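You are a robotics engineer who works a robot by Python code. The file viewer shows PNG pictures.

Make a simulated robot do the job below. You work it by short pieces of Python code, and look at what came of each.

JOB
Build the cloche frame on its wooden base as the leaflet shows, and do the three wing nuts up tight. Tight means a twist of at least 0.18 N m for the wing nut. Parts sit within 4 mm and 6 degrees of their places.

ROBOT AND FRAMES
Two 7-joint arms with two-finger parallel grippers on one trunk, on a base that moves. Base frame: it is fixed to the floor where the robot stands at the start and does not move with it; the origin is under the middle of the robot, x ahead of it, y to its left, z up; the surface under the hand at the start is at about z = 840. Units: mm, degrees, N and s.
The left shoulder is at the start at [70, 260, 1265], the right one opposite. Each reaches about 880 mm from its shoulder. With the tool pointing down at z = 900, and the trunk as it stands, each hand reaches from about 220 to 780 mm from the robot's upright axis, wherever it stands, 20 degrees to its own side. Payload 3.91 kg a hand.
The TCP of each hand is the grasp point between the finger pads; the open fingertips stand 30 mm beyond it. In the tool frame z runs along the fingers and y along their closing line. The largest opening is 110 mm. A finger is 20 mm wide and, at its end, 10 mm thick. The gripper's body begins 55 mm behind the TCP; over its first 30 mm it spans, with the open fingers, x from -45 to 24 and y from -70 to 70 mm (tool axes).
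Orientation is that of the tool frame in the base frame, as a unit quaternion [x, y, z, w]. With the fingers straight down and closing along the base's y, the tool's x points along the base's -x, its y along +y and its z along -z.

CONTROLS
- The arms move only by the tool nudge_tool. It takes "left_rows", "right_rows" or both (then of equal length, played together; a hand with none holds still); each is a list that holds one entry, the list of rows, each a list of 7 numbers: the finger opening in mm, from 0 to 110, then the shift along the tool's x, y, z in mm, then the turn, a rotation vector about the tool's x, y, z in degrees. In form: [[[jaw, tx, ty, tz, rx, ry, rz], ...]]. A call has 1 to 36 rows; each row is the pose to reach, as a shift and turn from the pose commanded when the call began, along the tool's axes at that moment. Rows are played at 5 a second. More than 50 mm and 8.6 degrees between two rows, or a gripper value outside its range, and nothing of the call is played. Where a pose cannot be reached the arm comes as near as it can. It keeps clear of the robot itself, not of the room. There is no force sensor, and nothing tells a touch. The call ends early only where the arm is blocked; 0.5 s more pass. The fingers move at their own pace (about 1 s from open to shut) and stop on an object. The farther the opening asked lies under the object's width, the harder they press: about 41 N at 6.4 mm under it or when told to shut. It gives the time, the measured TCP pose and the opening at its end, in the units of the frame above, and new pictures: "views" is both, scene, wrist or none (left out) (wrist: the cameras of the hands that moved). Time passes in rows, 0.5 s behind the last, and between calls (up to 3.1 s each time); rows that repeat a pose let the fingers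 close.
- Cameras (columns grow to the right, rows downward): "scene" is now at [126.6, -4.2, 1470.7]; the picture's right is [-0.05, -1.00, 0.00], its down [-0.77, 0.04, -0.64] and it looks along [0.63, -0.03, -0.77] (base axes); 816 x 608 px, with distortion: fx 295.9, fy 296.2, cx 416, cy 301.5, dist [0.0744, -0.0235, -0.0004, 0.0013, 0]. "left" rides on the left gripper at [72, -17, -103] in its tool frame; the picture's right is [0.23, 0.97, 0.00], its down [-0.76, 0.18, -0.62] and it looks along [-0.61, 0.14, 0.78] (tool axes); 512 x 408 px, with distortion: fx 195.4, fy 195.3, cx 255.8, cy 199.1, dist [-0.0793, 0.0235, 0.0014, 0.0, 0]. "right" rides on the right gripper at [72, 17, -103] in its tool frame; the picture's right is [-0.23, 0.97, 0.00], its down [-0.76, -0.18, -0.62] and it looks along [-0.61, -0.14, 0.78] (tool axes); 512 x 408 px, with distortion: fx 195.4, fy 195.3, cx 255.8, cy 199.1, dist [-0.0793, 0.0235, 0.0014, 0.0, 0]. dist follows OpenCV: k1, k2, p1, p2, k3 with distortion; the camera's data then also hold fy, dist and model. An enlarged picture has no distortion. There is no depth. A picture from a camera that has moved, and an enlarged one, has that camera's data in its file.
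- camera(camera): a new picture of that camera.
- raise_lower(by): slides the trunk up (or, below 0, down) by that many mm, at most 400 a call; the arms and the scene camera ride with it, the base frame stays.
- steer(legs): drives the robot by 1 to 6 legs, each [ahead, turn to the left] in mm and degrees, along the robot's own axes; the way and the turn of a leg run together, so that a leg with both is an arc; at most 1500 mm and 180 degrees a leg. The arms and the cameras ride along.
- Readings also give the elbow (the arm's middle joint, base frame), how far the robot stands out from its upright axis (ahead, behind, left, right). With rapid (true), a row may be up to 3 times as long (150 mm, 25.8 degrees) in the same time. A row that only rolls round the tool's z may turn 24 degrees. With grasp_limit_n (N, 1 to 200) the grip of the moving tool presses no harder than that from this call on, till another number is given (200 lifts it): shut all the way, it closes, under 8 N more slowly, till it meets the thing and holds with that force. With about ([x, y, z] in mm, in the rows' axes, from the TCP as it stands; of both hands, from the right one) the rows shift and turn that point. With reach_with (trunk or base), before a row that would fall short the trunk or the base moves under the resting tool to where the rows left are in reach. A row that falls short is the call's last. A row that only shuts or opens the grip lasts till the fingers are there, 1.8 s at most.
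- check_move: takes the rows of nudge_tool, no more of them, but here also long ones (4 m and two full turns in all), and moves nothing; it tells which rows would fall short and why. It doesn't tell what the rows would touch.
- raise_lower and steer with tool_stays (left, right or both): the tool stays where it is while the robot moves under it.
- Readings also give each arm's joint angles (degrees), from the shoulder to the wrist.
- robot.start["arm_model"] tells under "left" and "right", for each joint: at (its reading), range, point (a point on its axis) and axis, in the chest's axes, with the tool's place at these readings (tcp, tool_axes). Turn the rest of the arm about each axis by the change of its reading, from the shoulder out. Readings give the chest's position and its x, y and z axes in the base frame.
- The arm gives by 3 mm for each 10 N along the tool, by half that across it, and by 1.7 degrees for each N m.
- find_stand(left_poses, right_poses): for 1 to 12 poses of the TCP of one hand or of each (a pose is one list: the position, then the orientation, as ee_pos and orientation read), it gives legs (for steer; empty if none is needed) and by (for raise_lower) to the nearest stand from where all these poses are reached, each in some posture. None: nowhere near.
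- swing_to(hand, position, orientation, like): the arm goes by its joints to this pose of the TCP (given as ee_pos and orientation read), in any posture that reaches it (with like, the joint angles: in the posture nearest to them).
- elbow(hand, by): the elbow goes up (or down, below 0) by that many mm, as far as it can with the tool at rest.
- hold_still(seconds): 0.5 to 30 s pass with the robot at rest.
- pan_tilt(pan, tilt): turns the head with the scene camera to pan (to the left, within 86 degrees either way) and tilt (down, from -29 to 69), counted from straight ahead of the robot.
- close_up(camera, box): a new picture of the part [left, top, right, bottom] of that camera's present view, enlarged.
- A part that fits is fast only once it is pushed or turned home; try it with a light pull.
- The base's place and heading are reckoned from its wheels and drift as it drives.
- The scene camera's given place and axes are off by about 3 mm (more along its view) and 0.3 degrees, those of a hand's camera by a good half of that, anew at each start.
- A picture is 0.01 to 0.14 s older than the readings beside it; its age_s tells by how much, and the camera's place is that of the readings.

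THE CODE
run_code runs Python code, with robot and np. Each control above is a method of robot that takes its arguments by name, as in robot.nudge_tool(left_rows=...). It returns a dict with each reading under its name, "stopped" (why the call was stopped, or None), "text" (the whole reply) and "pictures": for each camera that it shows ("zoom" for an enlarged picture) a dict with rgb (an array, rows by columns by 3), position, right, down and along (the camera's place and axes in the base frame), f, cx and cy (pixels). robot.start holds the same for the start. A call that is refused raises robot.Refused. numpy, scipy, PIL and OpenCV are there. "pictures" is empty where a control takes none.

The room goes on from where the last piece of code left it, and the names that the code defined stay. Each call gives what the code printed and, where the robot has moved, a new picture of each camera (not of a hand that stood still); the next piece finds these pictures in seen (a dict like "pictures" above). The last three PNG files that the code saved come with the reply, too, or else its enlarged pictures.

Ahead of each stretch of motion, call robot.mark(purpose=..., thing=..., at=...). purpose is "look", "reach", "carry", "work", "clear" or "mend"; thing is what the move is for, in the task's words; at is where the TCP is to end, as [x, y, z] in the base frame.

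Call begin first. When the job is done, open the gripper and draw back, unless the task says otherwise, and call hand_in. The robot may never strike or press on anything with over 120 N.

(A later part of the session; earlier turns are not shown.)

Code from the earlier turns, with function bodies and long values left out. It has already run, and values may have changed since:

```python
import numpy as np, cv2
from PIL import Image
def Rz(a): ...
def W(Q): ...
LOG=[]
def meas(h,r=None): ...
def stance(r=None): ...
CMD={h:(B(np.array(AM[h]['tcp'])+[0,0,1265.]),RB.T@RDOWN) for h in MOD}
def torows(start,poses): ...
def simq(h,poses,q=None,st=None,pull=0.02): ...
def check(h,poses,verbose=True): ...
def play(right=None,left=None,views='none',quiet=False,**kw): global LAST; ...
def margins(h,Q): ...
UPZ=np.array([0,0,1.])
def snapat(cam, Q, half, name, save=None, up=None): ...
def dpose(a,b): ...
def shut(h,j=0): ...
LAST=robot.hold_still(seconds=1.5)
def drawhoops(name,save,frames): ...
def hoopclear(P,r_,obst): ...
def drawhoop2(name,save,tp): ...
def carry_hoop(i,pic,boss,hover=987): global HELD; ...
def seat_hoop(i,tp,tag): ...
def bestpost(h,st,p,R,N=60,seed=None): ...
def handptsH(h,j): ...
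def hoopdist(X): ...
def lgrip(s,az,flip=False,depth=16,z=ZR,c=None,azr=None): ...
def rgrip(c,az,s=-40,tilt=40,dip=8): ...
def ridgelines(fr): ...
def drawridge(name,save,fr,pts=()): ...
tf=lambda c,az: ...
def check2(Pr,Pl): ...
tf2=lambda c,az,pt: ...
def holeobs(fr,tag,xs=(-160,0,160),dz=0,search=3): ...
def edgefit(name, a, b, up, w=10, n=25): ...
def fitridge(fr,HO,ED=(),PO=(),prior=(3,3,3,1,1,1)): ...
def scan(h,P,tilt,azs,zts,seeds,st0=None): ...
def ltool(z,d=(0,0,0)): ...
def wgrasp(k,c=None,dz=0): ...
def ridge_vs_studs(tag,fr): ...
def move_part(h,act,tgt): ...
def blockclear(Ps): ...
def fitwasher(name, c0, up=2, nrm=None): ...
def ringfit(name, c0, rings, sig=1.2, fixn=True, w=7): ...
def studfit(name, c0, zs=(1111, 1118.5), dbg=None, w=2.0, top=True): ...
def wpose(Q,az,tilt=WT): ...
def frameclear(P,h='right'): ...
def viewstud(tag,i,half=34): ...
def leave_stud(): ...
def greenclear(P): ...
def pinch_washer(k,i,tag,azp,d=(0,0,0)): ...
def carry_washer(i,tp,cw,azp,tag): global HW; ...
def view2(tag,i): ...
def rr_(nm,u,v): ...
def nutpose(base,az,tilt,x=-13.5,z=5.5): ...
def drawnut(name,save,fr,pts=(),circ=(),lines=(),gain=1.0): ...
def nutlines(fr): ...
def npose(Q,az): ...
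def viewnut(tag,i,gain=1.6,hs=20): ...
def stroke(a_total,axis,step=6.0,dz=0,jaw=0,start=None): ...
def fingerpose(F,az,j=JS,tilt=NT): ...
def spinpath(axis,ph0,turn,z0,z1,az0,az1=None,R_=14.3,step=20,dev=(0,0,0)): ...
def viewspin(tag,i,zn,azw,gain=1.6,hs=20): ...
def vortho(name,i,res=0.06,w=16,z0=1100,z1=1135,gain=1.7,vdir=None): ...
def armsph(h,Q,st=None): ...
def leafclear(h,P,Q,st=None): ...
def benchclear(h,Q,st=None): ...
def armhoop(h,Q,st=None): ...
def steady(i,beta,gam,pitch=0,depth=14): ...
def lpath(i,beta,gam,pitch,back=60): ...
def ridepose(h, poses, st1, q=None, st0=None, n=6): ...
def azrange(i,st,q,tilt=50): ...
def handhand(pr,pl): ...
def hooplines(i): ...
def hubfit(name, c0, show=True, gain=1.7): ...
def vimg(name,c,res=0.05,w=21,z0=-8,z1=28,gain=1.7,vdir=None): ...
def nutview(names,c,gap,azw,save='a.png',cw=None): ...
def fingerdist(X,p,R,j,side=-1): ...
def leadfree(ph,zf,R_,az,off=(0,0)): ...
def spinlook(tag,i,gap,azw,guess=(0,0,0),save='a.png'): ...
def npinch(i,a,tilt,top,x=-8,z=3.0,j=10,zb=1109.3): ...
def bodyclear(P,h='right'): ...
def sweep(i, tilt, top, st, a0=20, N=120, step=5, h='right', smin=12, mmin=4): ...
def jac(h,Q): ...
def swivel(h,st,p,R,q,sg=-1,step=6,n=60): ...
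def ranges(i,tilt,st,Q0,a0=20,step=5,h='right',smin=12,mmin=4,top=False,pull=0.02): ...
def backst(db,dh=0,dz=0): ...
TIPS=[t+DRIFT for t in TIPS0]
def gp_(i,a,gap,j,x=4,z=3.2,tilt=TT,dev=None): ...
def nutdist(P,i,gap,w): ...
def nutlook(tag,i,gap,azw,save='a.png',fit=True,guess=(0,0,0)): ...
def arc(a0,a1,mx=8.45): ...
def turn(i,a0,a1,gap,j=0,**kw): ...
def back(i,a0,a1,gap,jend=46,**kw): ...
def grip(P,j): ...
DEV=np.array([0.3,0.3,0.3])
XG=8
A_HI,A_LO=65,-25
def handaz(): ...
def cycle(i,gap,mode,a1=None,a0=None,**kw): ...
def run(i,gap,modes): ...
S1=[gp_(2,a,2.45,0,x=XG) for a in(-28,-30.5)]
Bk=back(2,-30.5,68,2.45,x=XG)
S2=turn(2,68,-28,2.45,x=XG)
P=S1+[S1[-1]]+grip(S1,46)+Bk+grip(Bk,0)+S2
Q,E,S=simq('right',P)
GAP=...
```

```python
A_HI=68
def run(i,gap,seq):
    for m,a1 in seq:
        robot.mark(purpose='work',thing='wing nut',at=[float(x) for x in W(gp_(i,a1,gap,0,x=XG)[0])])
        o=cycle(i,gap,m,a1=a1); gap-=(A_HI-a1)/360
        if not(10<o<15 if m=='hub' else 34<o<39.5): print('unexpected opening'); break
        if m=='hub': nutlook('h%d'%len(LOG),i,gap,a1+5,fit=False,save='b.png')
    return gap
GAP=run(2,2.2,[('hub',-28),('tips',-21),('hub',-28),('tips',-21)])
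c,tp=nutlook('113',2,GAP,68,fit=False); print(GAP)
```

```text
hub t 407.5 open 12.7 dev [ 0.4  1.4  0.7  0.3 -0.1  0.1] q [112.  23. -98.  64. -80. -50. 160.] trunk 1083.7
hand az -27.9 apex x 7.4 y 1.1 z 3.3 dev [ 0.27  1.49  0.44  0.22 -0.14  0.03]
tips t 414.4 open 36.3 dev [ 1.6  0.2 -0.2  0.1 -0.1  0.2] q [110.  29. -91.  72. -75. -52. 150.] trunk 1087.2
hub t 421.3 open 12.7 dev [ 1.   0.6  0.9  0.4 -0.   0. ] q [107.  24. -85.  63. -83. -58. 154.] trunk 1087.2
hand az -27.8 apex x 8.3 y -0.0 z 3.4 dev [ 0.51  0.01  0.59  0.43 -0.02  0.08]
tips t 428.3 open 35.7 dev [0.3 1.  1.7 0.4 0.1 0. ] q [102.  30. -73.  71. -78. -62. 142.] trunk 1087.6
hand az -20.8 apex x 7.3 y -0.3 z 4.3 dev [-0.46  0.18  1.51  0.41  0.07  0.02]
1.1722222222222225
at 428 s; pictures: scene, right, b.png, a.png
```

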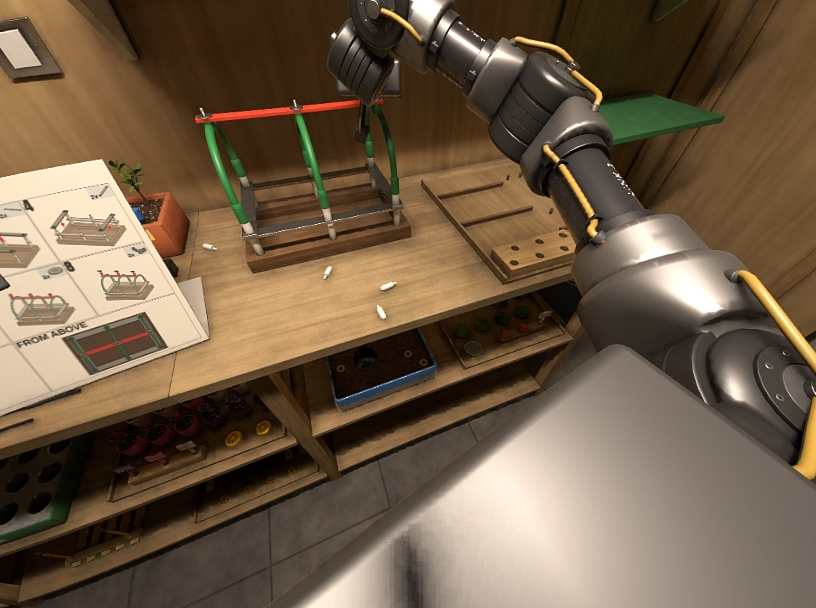

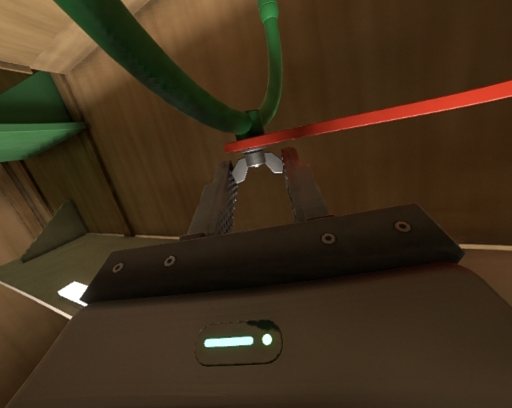

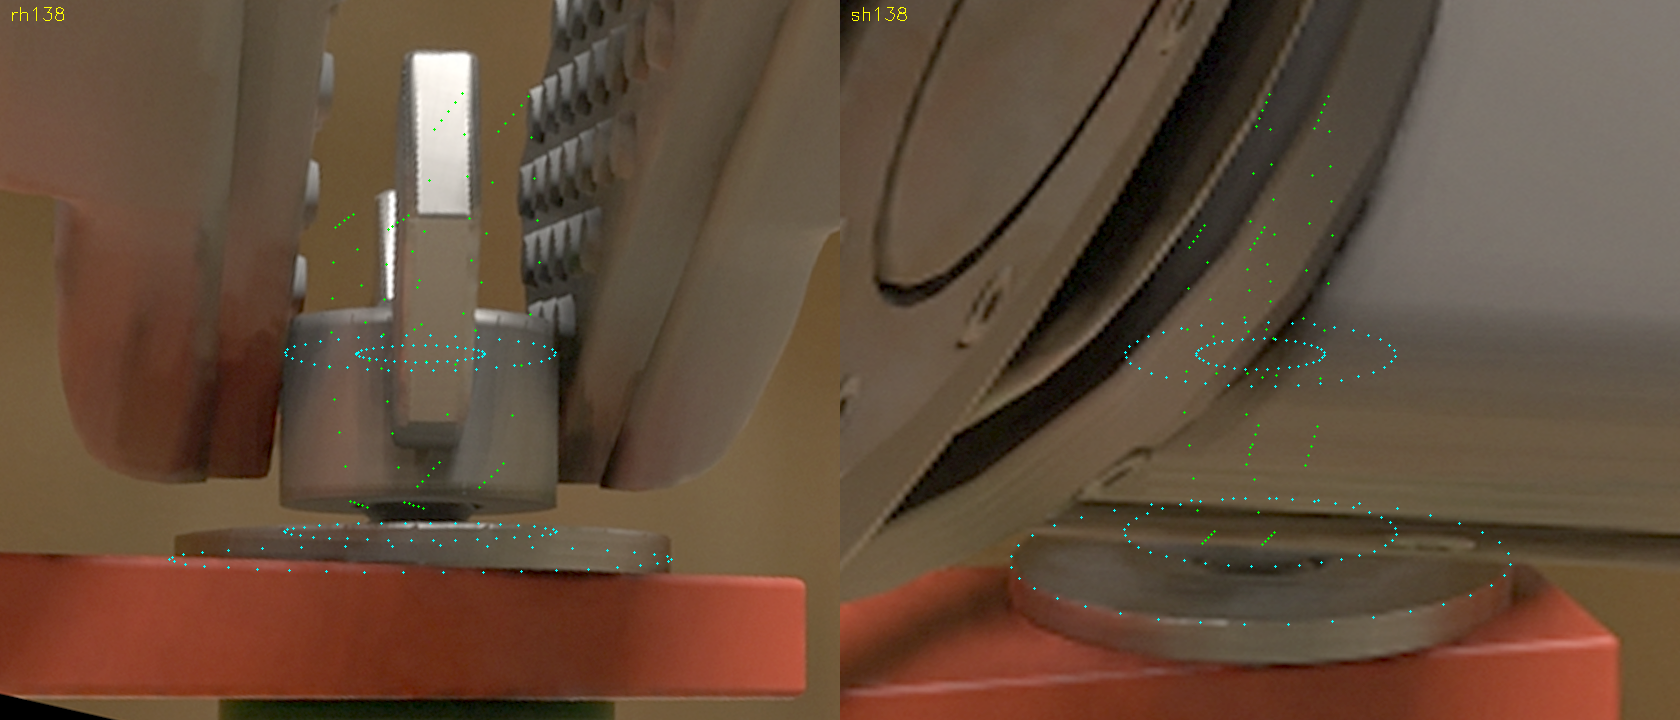

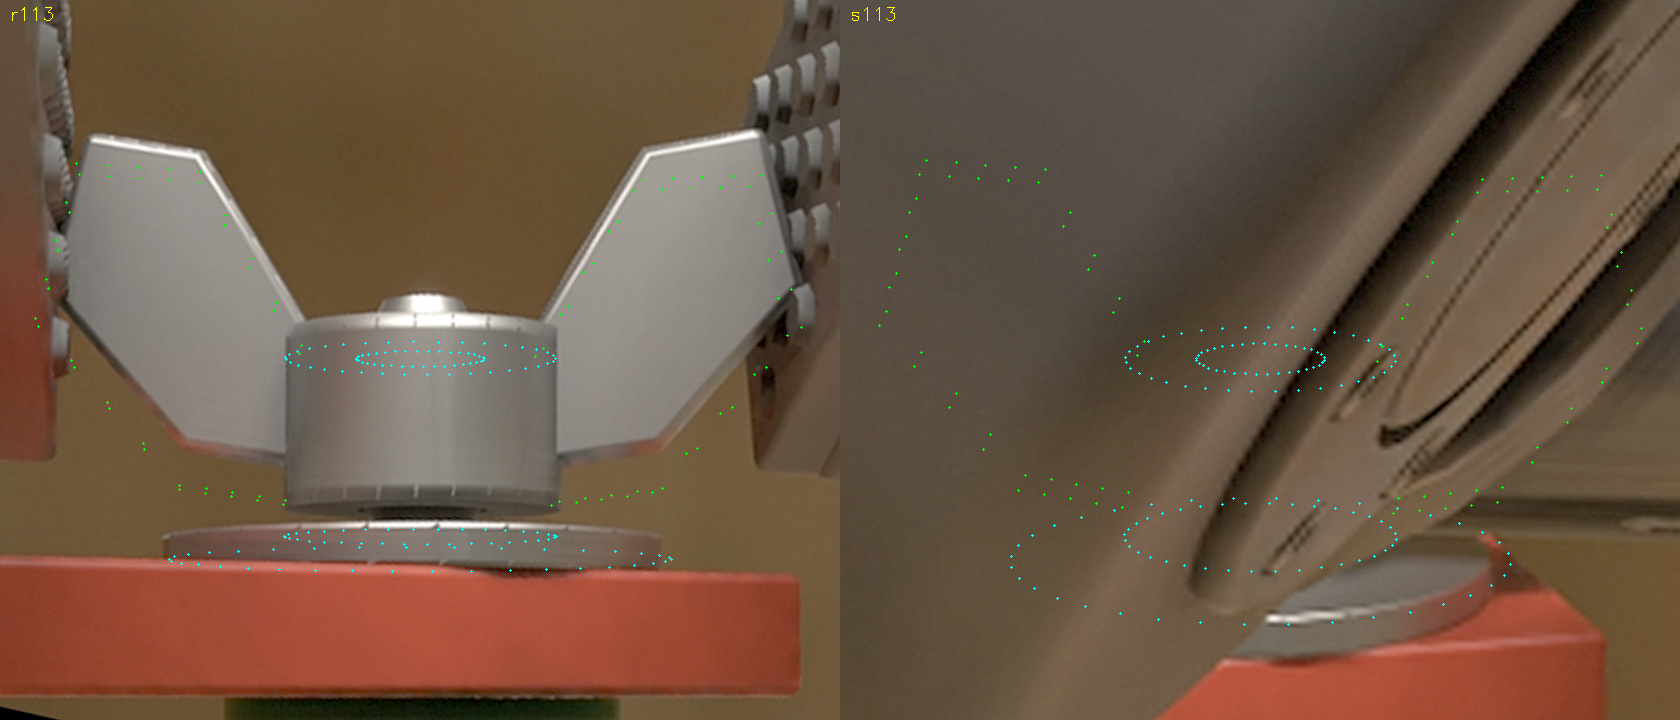

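```python
def cycle(i,gap,mode,a1=None,a0=None,**kw):
    a0=A_HI if a0 is None else a0; a1=A_LO if a1 is None else a1; g=max(gap,0.6)
    Bk=back(i,handaz(),a0,g,jend=24 if mode=='hub' else 46,x=XG); S1=turn(i,a0,a1,g,x=XG)
    P=shut('right',46)+Bk+grip(Bk,0)+S1; Q,E,S=simq('right',P); assert E.max()<1.5 and S.min()>25,(E.max(),S.min())
    c=robot.check_move(right_rows=[torows(CMD['right'],P)]); assert 'every row' in c['text'],c['text']
    play(right=P,quiet=True,**kw); o=LAST['right_opening']
    print(mode,'t',LAST['t'],'open',o,'dev',dpose(meas('right'),CMD['right']).round(1),'q',np.round(LAST['right_joint angles']),'trunk',stance()[3],'shelf %.0f'%S.min()); return o
def run(i,gap,seq):
    for m,a1 in seq:
        robot.mark(purpose='work',thing='wing nut',at=[float(x) for x in W(gp_(i,a1,gap,0,x=XG)[0])])
        o=cycle(i,gap,m,a1=a1); gap-=(A_HI-a1)/360
        if not(10<o<15 if m=='hub' else 34<o<39.5): print('unexpected opening'); break
    return gap
def gaplook(tag,i,save='b.png',up=1.0):
    c0=np.r_[TIPS[i][:2],1110.0]; z=snapat('right',c0,22,'g'+tag); im,to=vimg('g'+tag,c0,res=0.025,w=16,z0=-12,z1=8,gain=1.8)
    for k in range(0,20): cv2.line(im,(0,k*40),(12,k*40),(0,255,255),1)
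    Image.fromarray(im).save(save)
A_HI=64
GAP=run(2,1.25,[('hub',-24),('tips',-24),('hub',-24)])
c,tp=nutlook('114',2,GAP,-24,fit=False); gaplook('114',2); print(GAP)
```

```text
hub t 435.0 open 12.5 dev [1.7 1.4 0.6 0.2 0.1 0.2] q [ 98.  27. -63.  67. -81. -70. 138.] trunk 1085.1 shelf 42
tips t 442.0 open 36.6 dev [2.3 0.8 1.5 0.3 0.1 0. ] q [ 88.  25. -44.  69. -75. -83. 121.] trunk 1085.3 shelf 43
hub t 449.4 open 12.6 dev [-0.9  1.3 -0.1  0.2 -0.1 -0.1] q [100.  27. -68.  67. -82. -68. 142.] trunk 1082.8 shelf 43
hand az -24.0 apex x 6.6 y 0.2 z 3.3 dev [-0.97  1.02  0.33  0.26 -0.2  -0.09]
0.5166666666666666
at 449 s; pictures: scene, right, a.png, b.png
```

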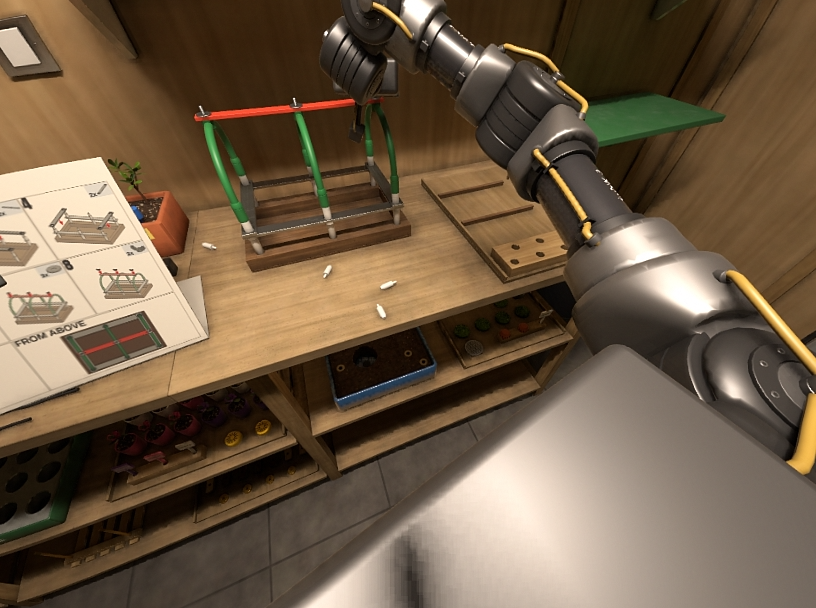

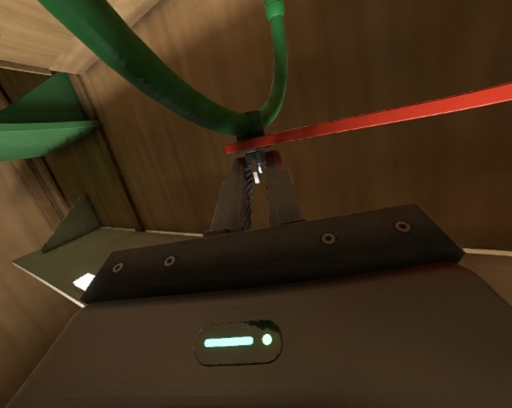

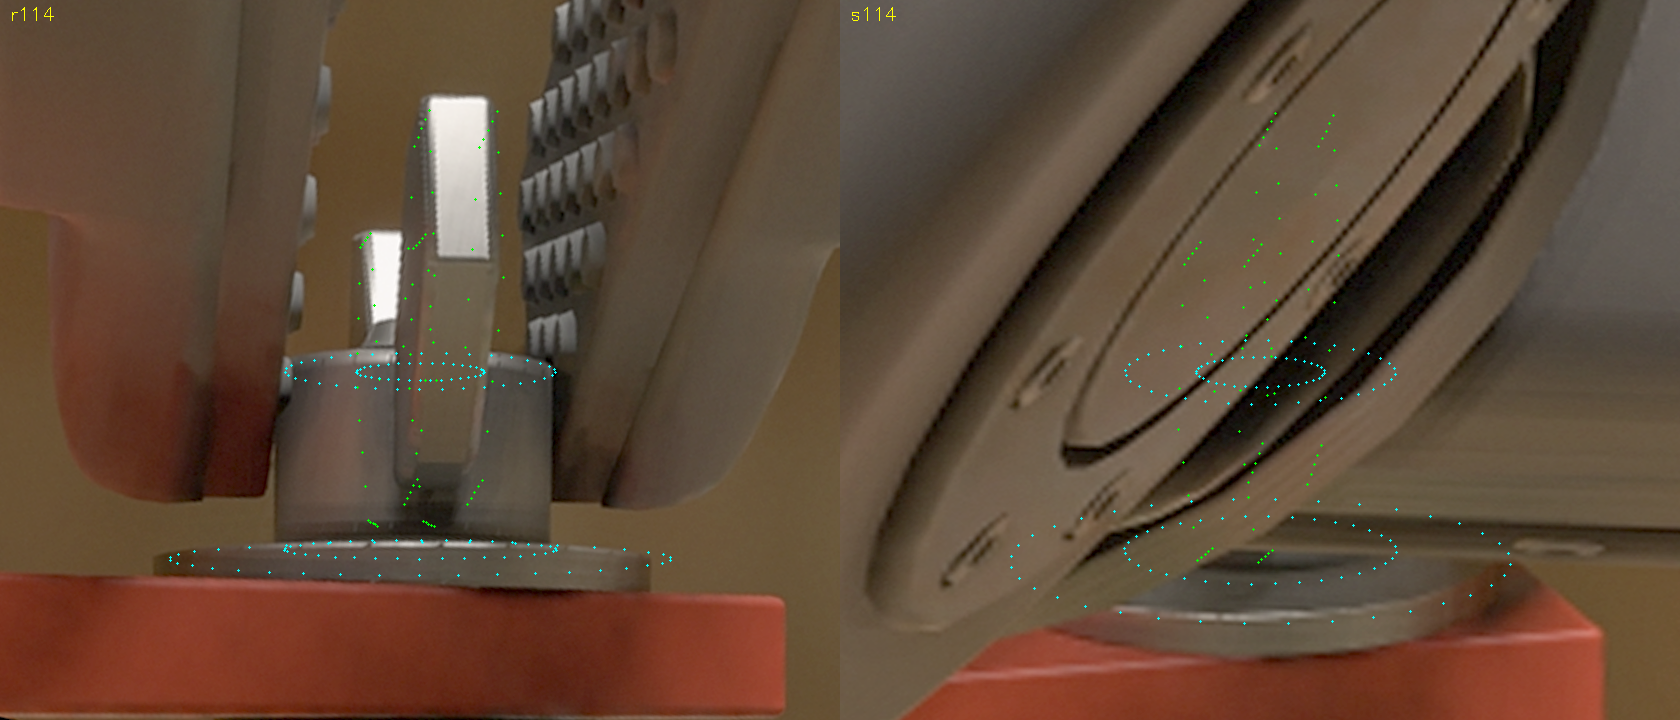

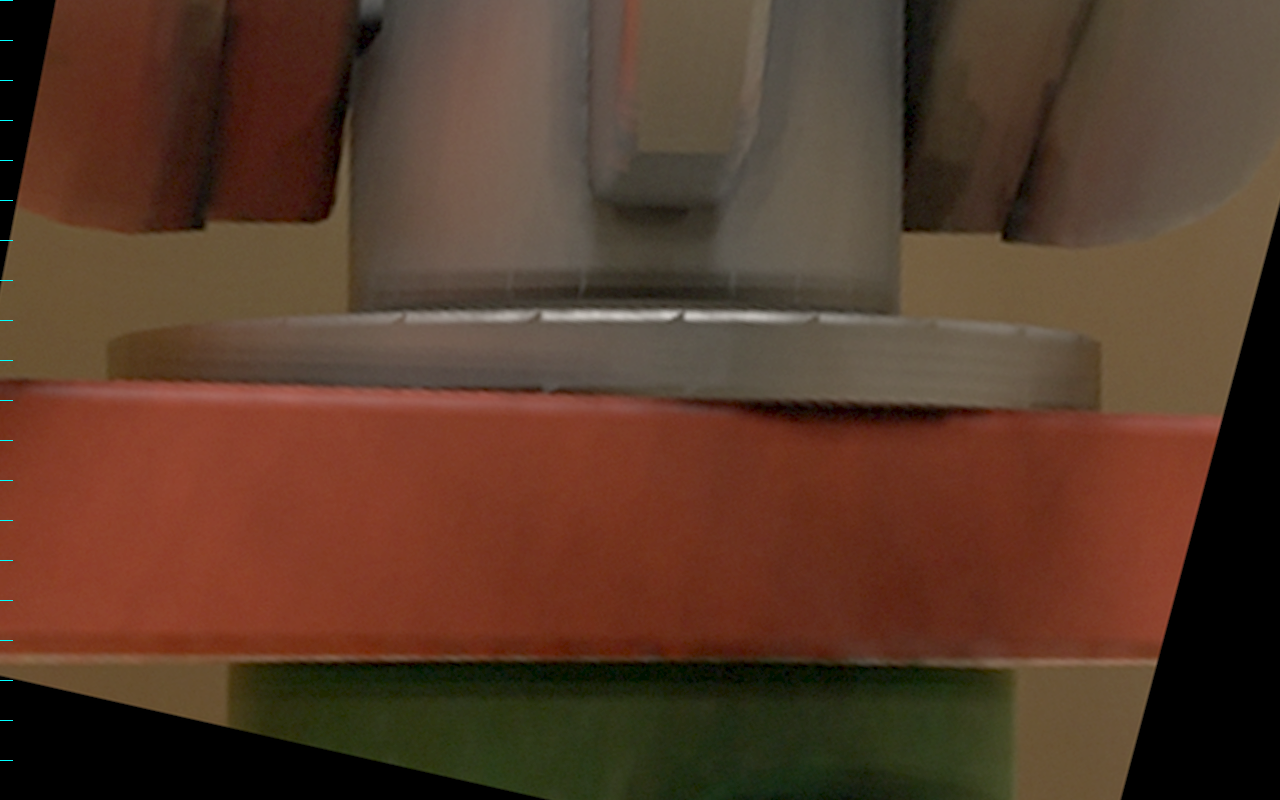

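```python
A_HI=67
robot.mark(purpose='work',thing='wing nut',at=[float(x) for x in W(gp_(2,-23,0.6,0,x=XG)[0])])
o=cycle(2,GAP,'tips',a1=-23,grasp_limit_n=22); GAP-=0.25
c,tp=nutlook('115',2,GAP,66,fit=False); gaplook('115',2)
```

```text
tips t 457.0 open 36.5 dev [-0.2  1.4  0.3  0.2 -0.1  0.3] q [104.  28. -78.  69. -79. -60. 146.] trunk 1086.1 shelf 41
hand az -22.7 apex x 7.6 y 0.7 z 3.9 dev [ 0.15  0.92  0.84  0.18 -0.16  0.26]
at 457 s; pictures: scene, right, a.png, b.png
```

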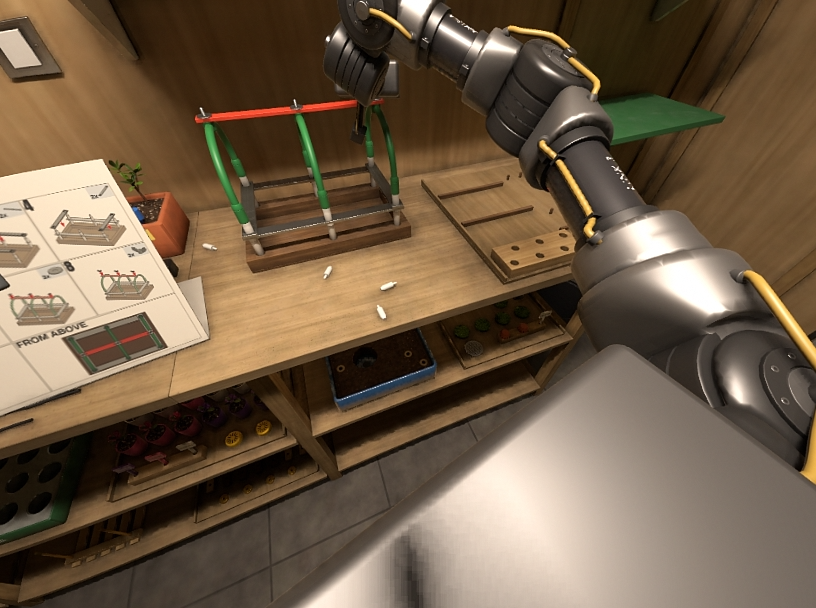

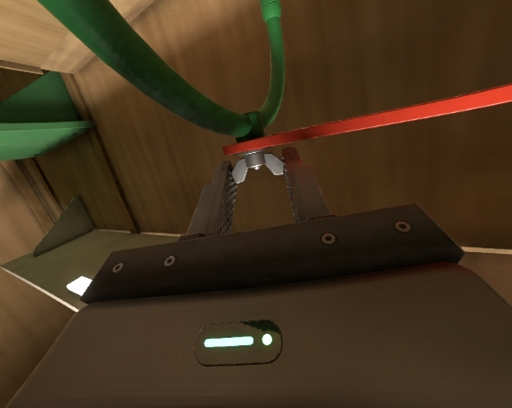

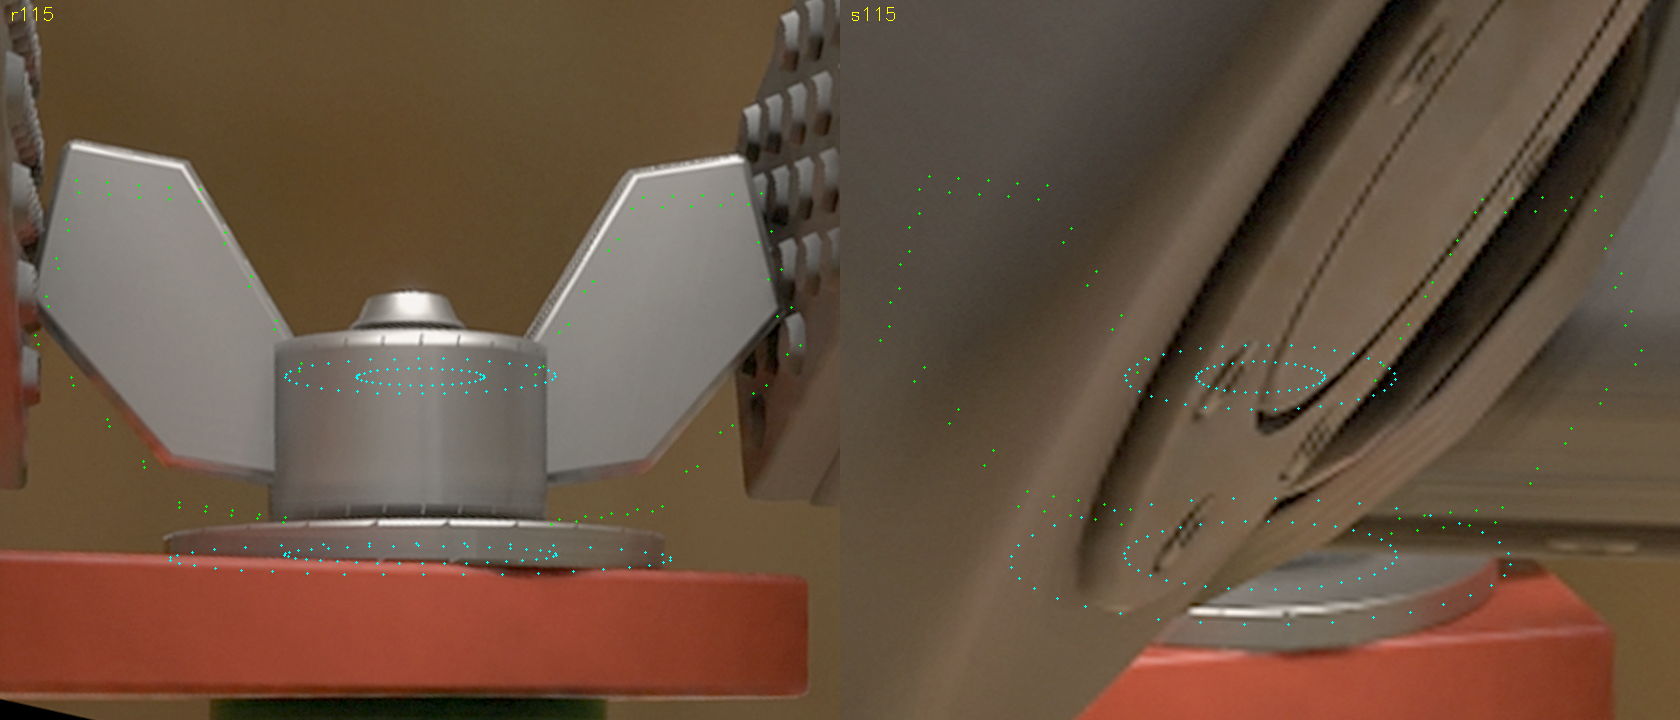

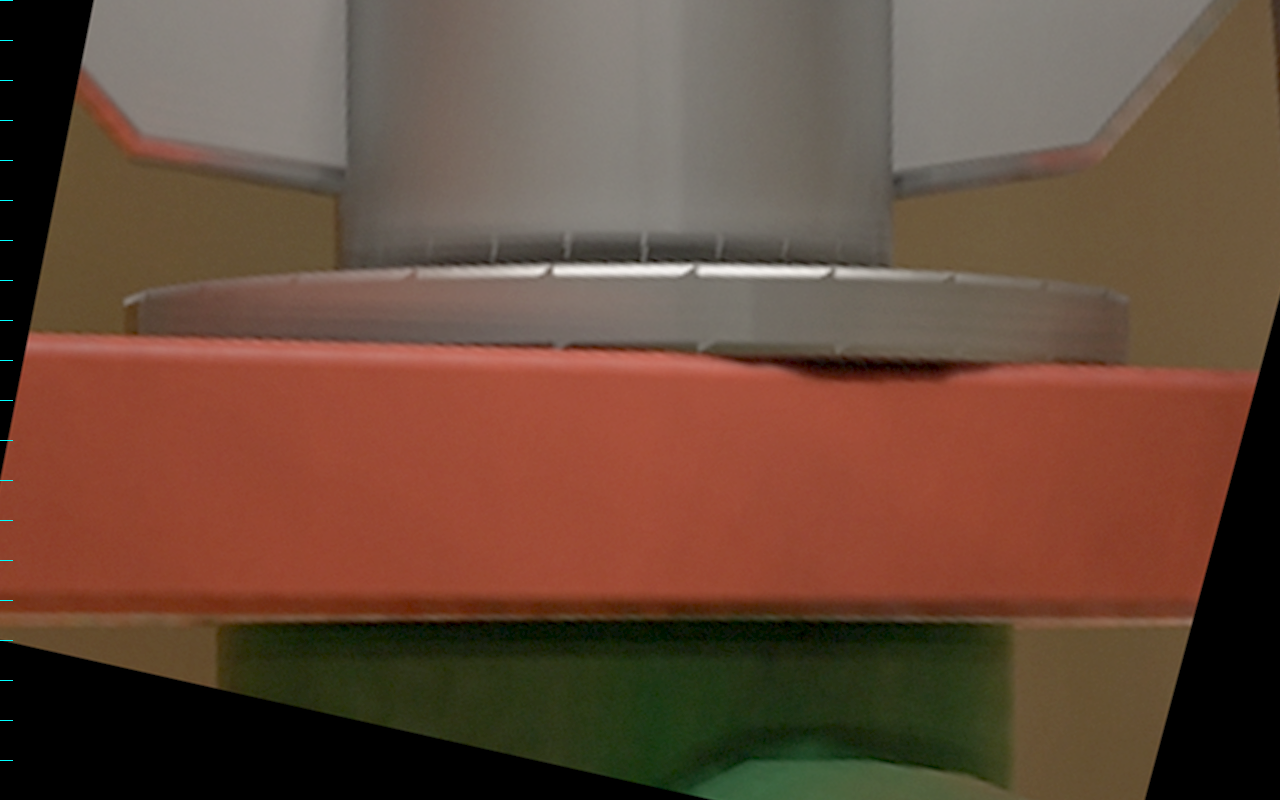

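```python
A_HI=66
robot.mark(purpose='work',thing='wing nut',at=[float(x) for x in W(gp_(2,-26,0.6,0,x=XG)[0])])
o=cycle(2,0.3,'hub',a1=-26)
c,tp=nutlook('116',2,0.2,-26,fit=False); gaplook('116',2)
```

```text
hub t 464.2 open 12.7 dev [ 1.8  0.9 -0.1  0.3 -0.1 -0. ] q [100.  26. -69.  65. -83. -68. 144.] trunk 1086.1 shelf 42
hand az -26.0 apex x 9.1 y -0.1 z 3.1 dev [ 1.25 -0.34  0.01  0.17 -0.11 -0.1 ]
at 464 s; pictures: scene, right, a.png, b.png
```

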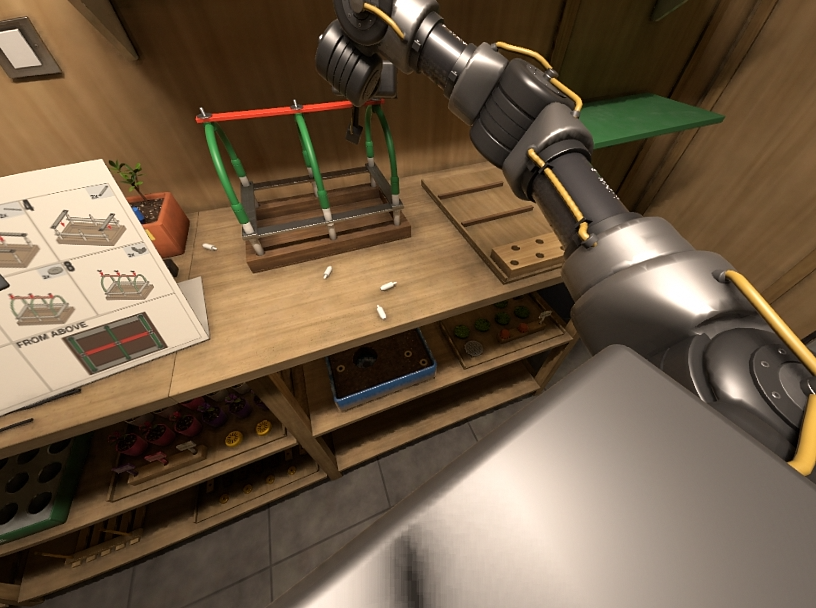

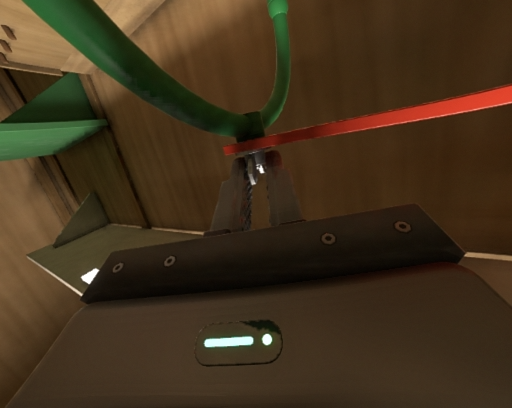

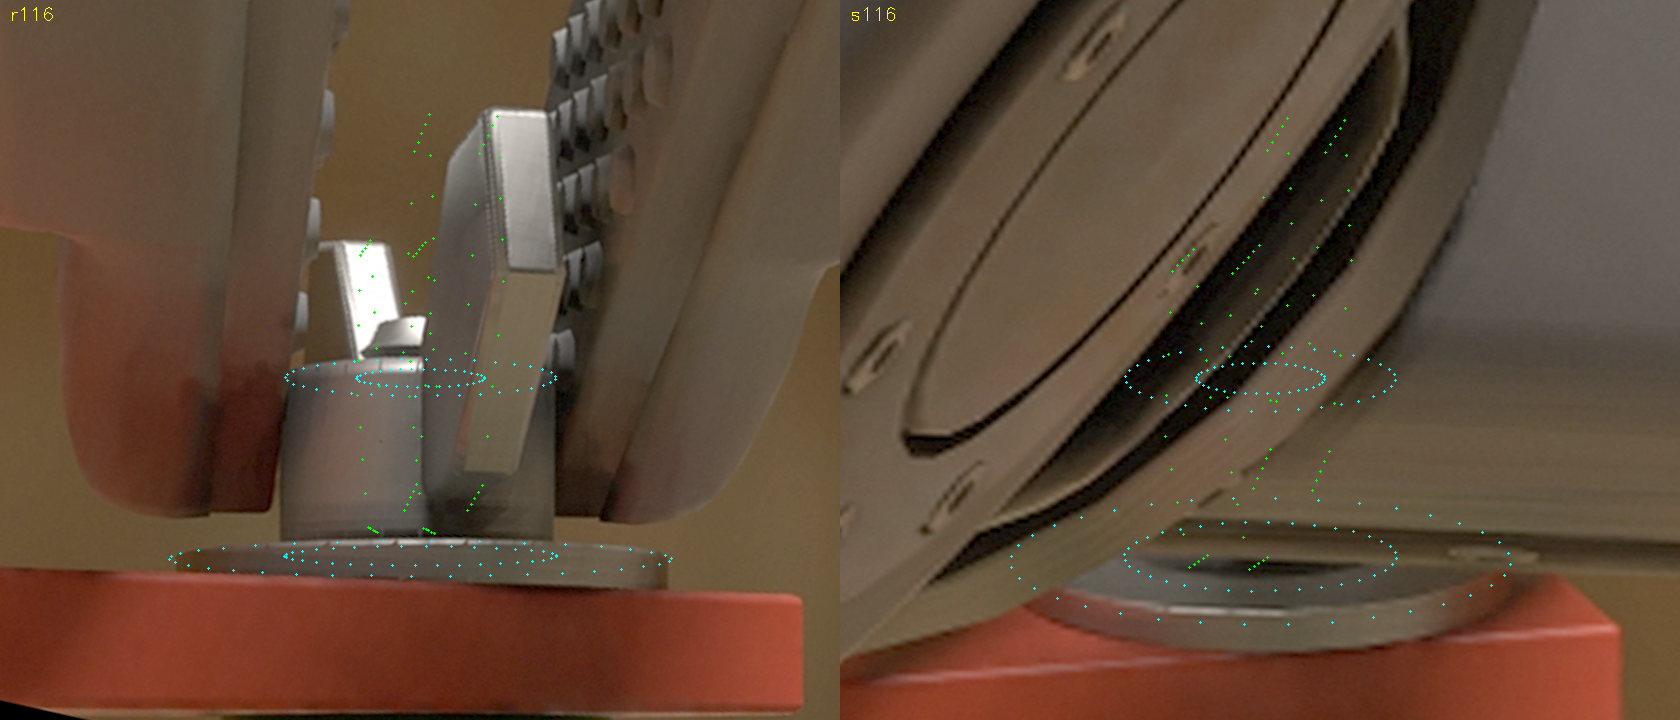

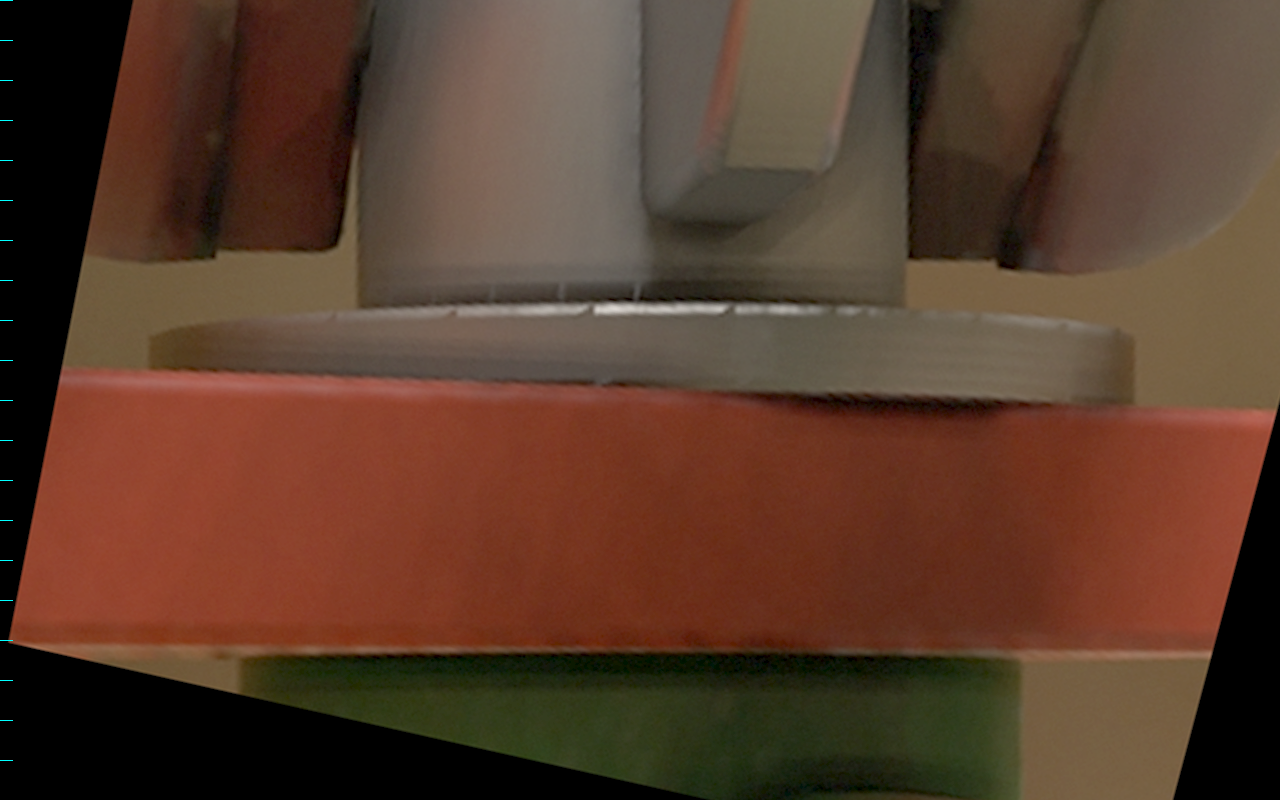

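```python
A_HI=68
robot.mark(purpose='work',thing='wing nut',at=[float(x) for x in W(gp_(2,23,0.6,0,x=XG)[0])])
o=cycle(2,0.2,'tips',a1=23)
c,tp=nutlook('117',2,0.1,117,fit=False)
z=snapat('scene',np.array([755,590,1000.]),100,'s117w',save='c.png')
```

```text
tips t 470.8 open 36.8 dev [ 1.5  1.8  0.8  0.1  0.1 -0.1] q [101.  51. -79.  80. -42. -14.  99.] trunk 1087.6 shelf 41
hand az 23.0 apex x 9.6 y -0.1 z 4.4 dev [ 1.81  0.78  1.13  0.11  0.05 -0.08]
at 471 s; pictures: scene, right, a.png, c.png
```

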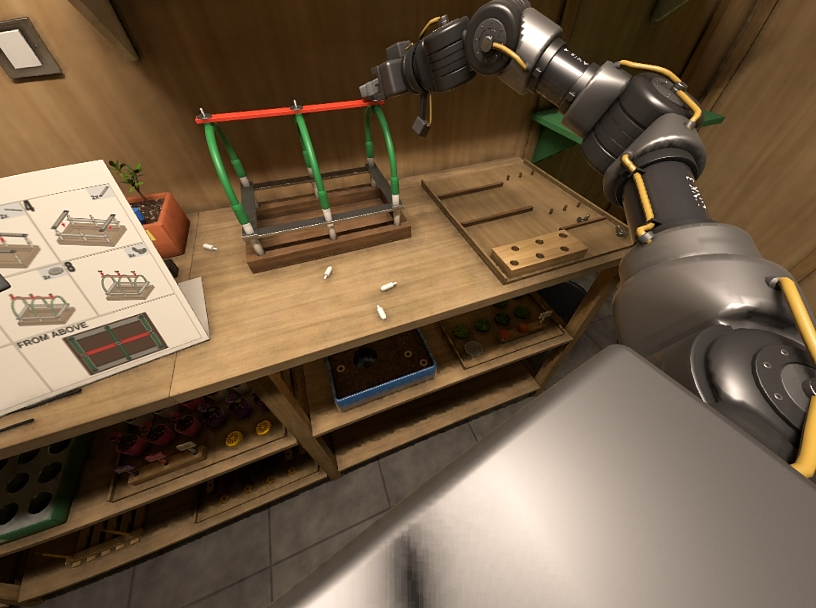

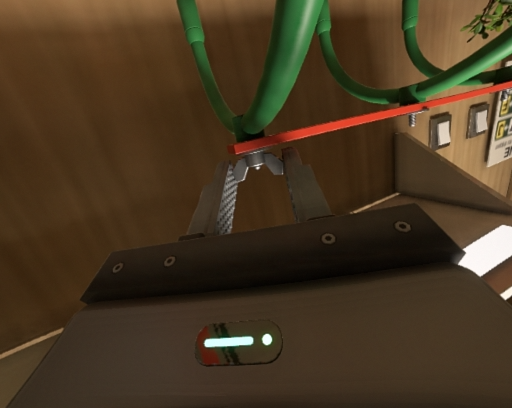

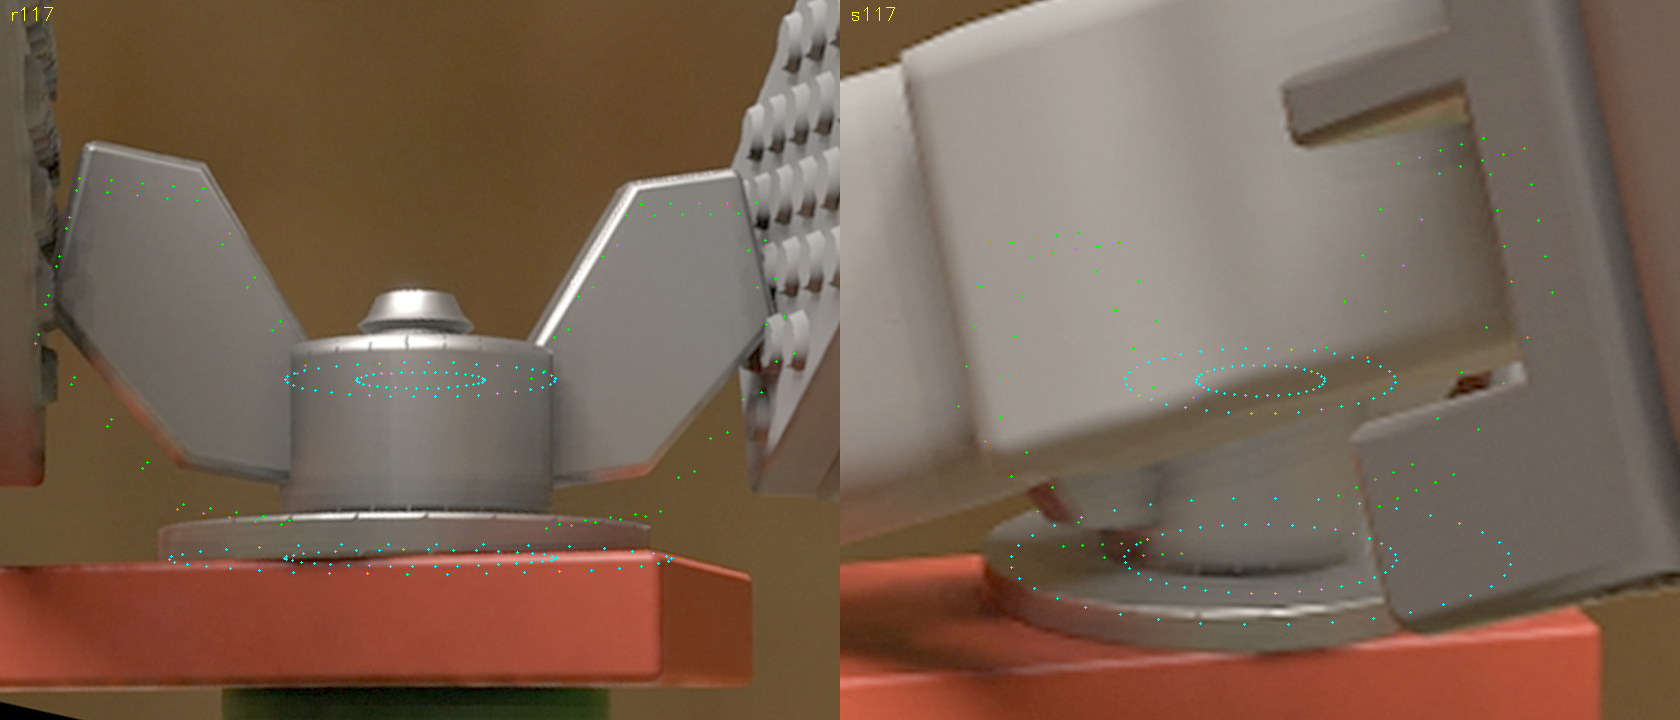

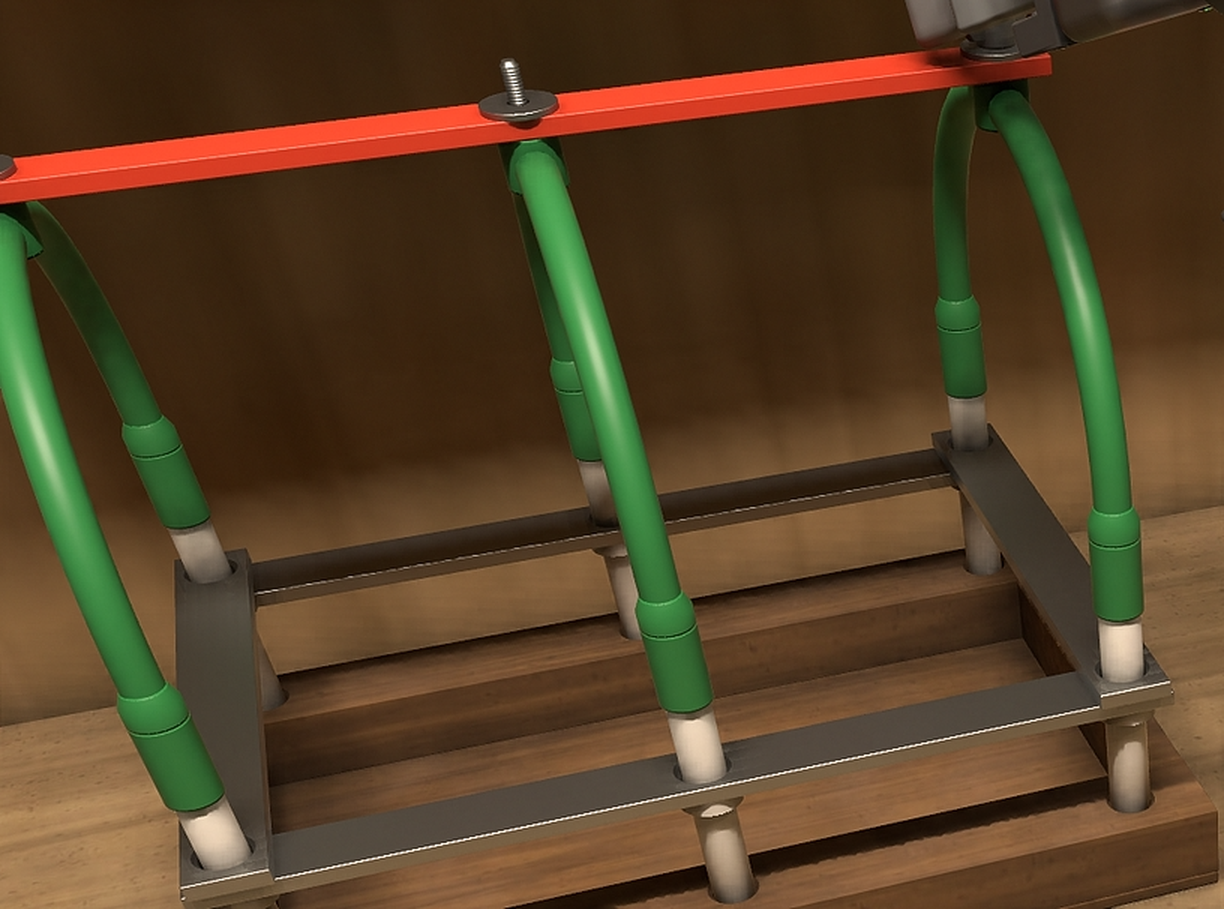

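```python
def more(i,a1,tag,w,dz=0.0,wide=True):
    p,R=CMD['right']; a0=handaz(); ax=np.r_[TIPS[i][:2],0]-DEV*[1,1,0]; A=arc(a0,a1,mx=7)
    P=[(Rz(a-a0)@(p-ax)+ax+UPZ*dz*(k+1)/len(A),Rz(a-a0)@R,0) for k,a in enumerate(A)]
    robot.mark(purpose='work',thing='wing nut',at=[float(x) for x in W(P[-1][0])])
    play(right=P); nutlook(tag,i,0.0,w,fit=False)
    if wide: snapat('scene',np.array([755,590,1000.]),110,'s'+tag+'w',save='c.png')
more(2,-2,'118',93,dz=-0.5)
```

```text
right t 472.0 at [ 734.95  430.34 1132.6 ] meas-cmd [-0.39  1.75  0.77] [ 0.21 -0.    0.16] open 36.8 
   q [102.5  42.4 -78.8  83.  -57.1 -44.1 122.2] shelf 93 trunk 1087.6 stopped None
hand az -1.8 apex x 8.0 y -0.1 z 3.7 dev [ 0.26  0.09  0.8   0.3  -0.03  0.09]
at 472 s; pictures: scene, right, a.png, c.png
```

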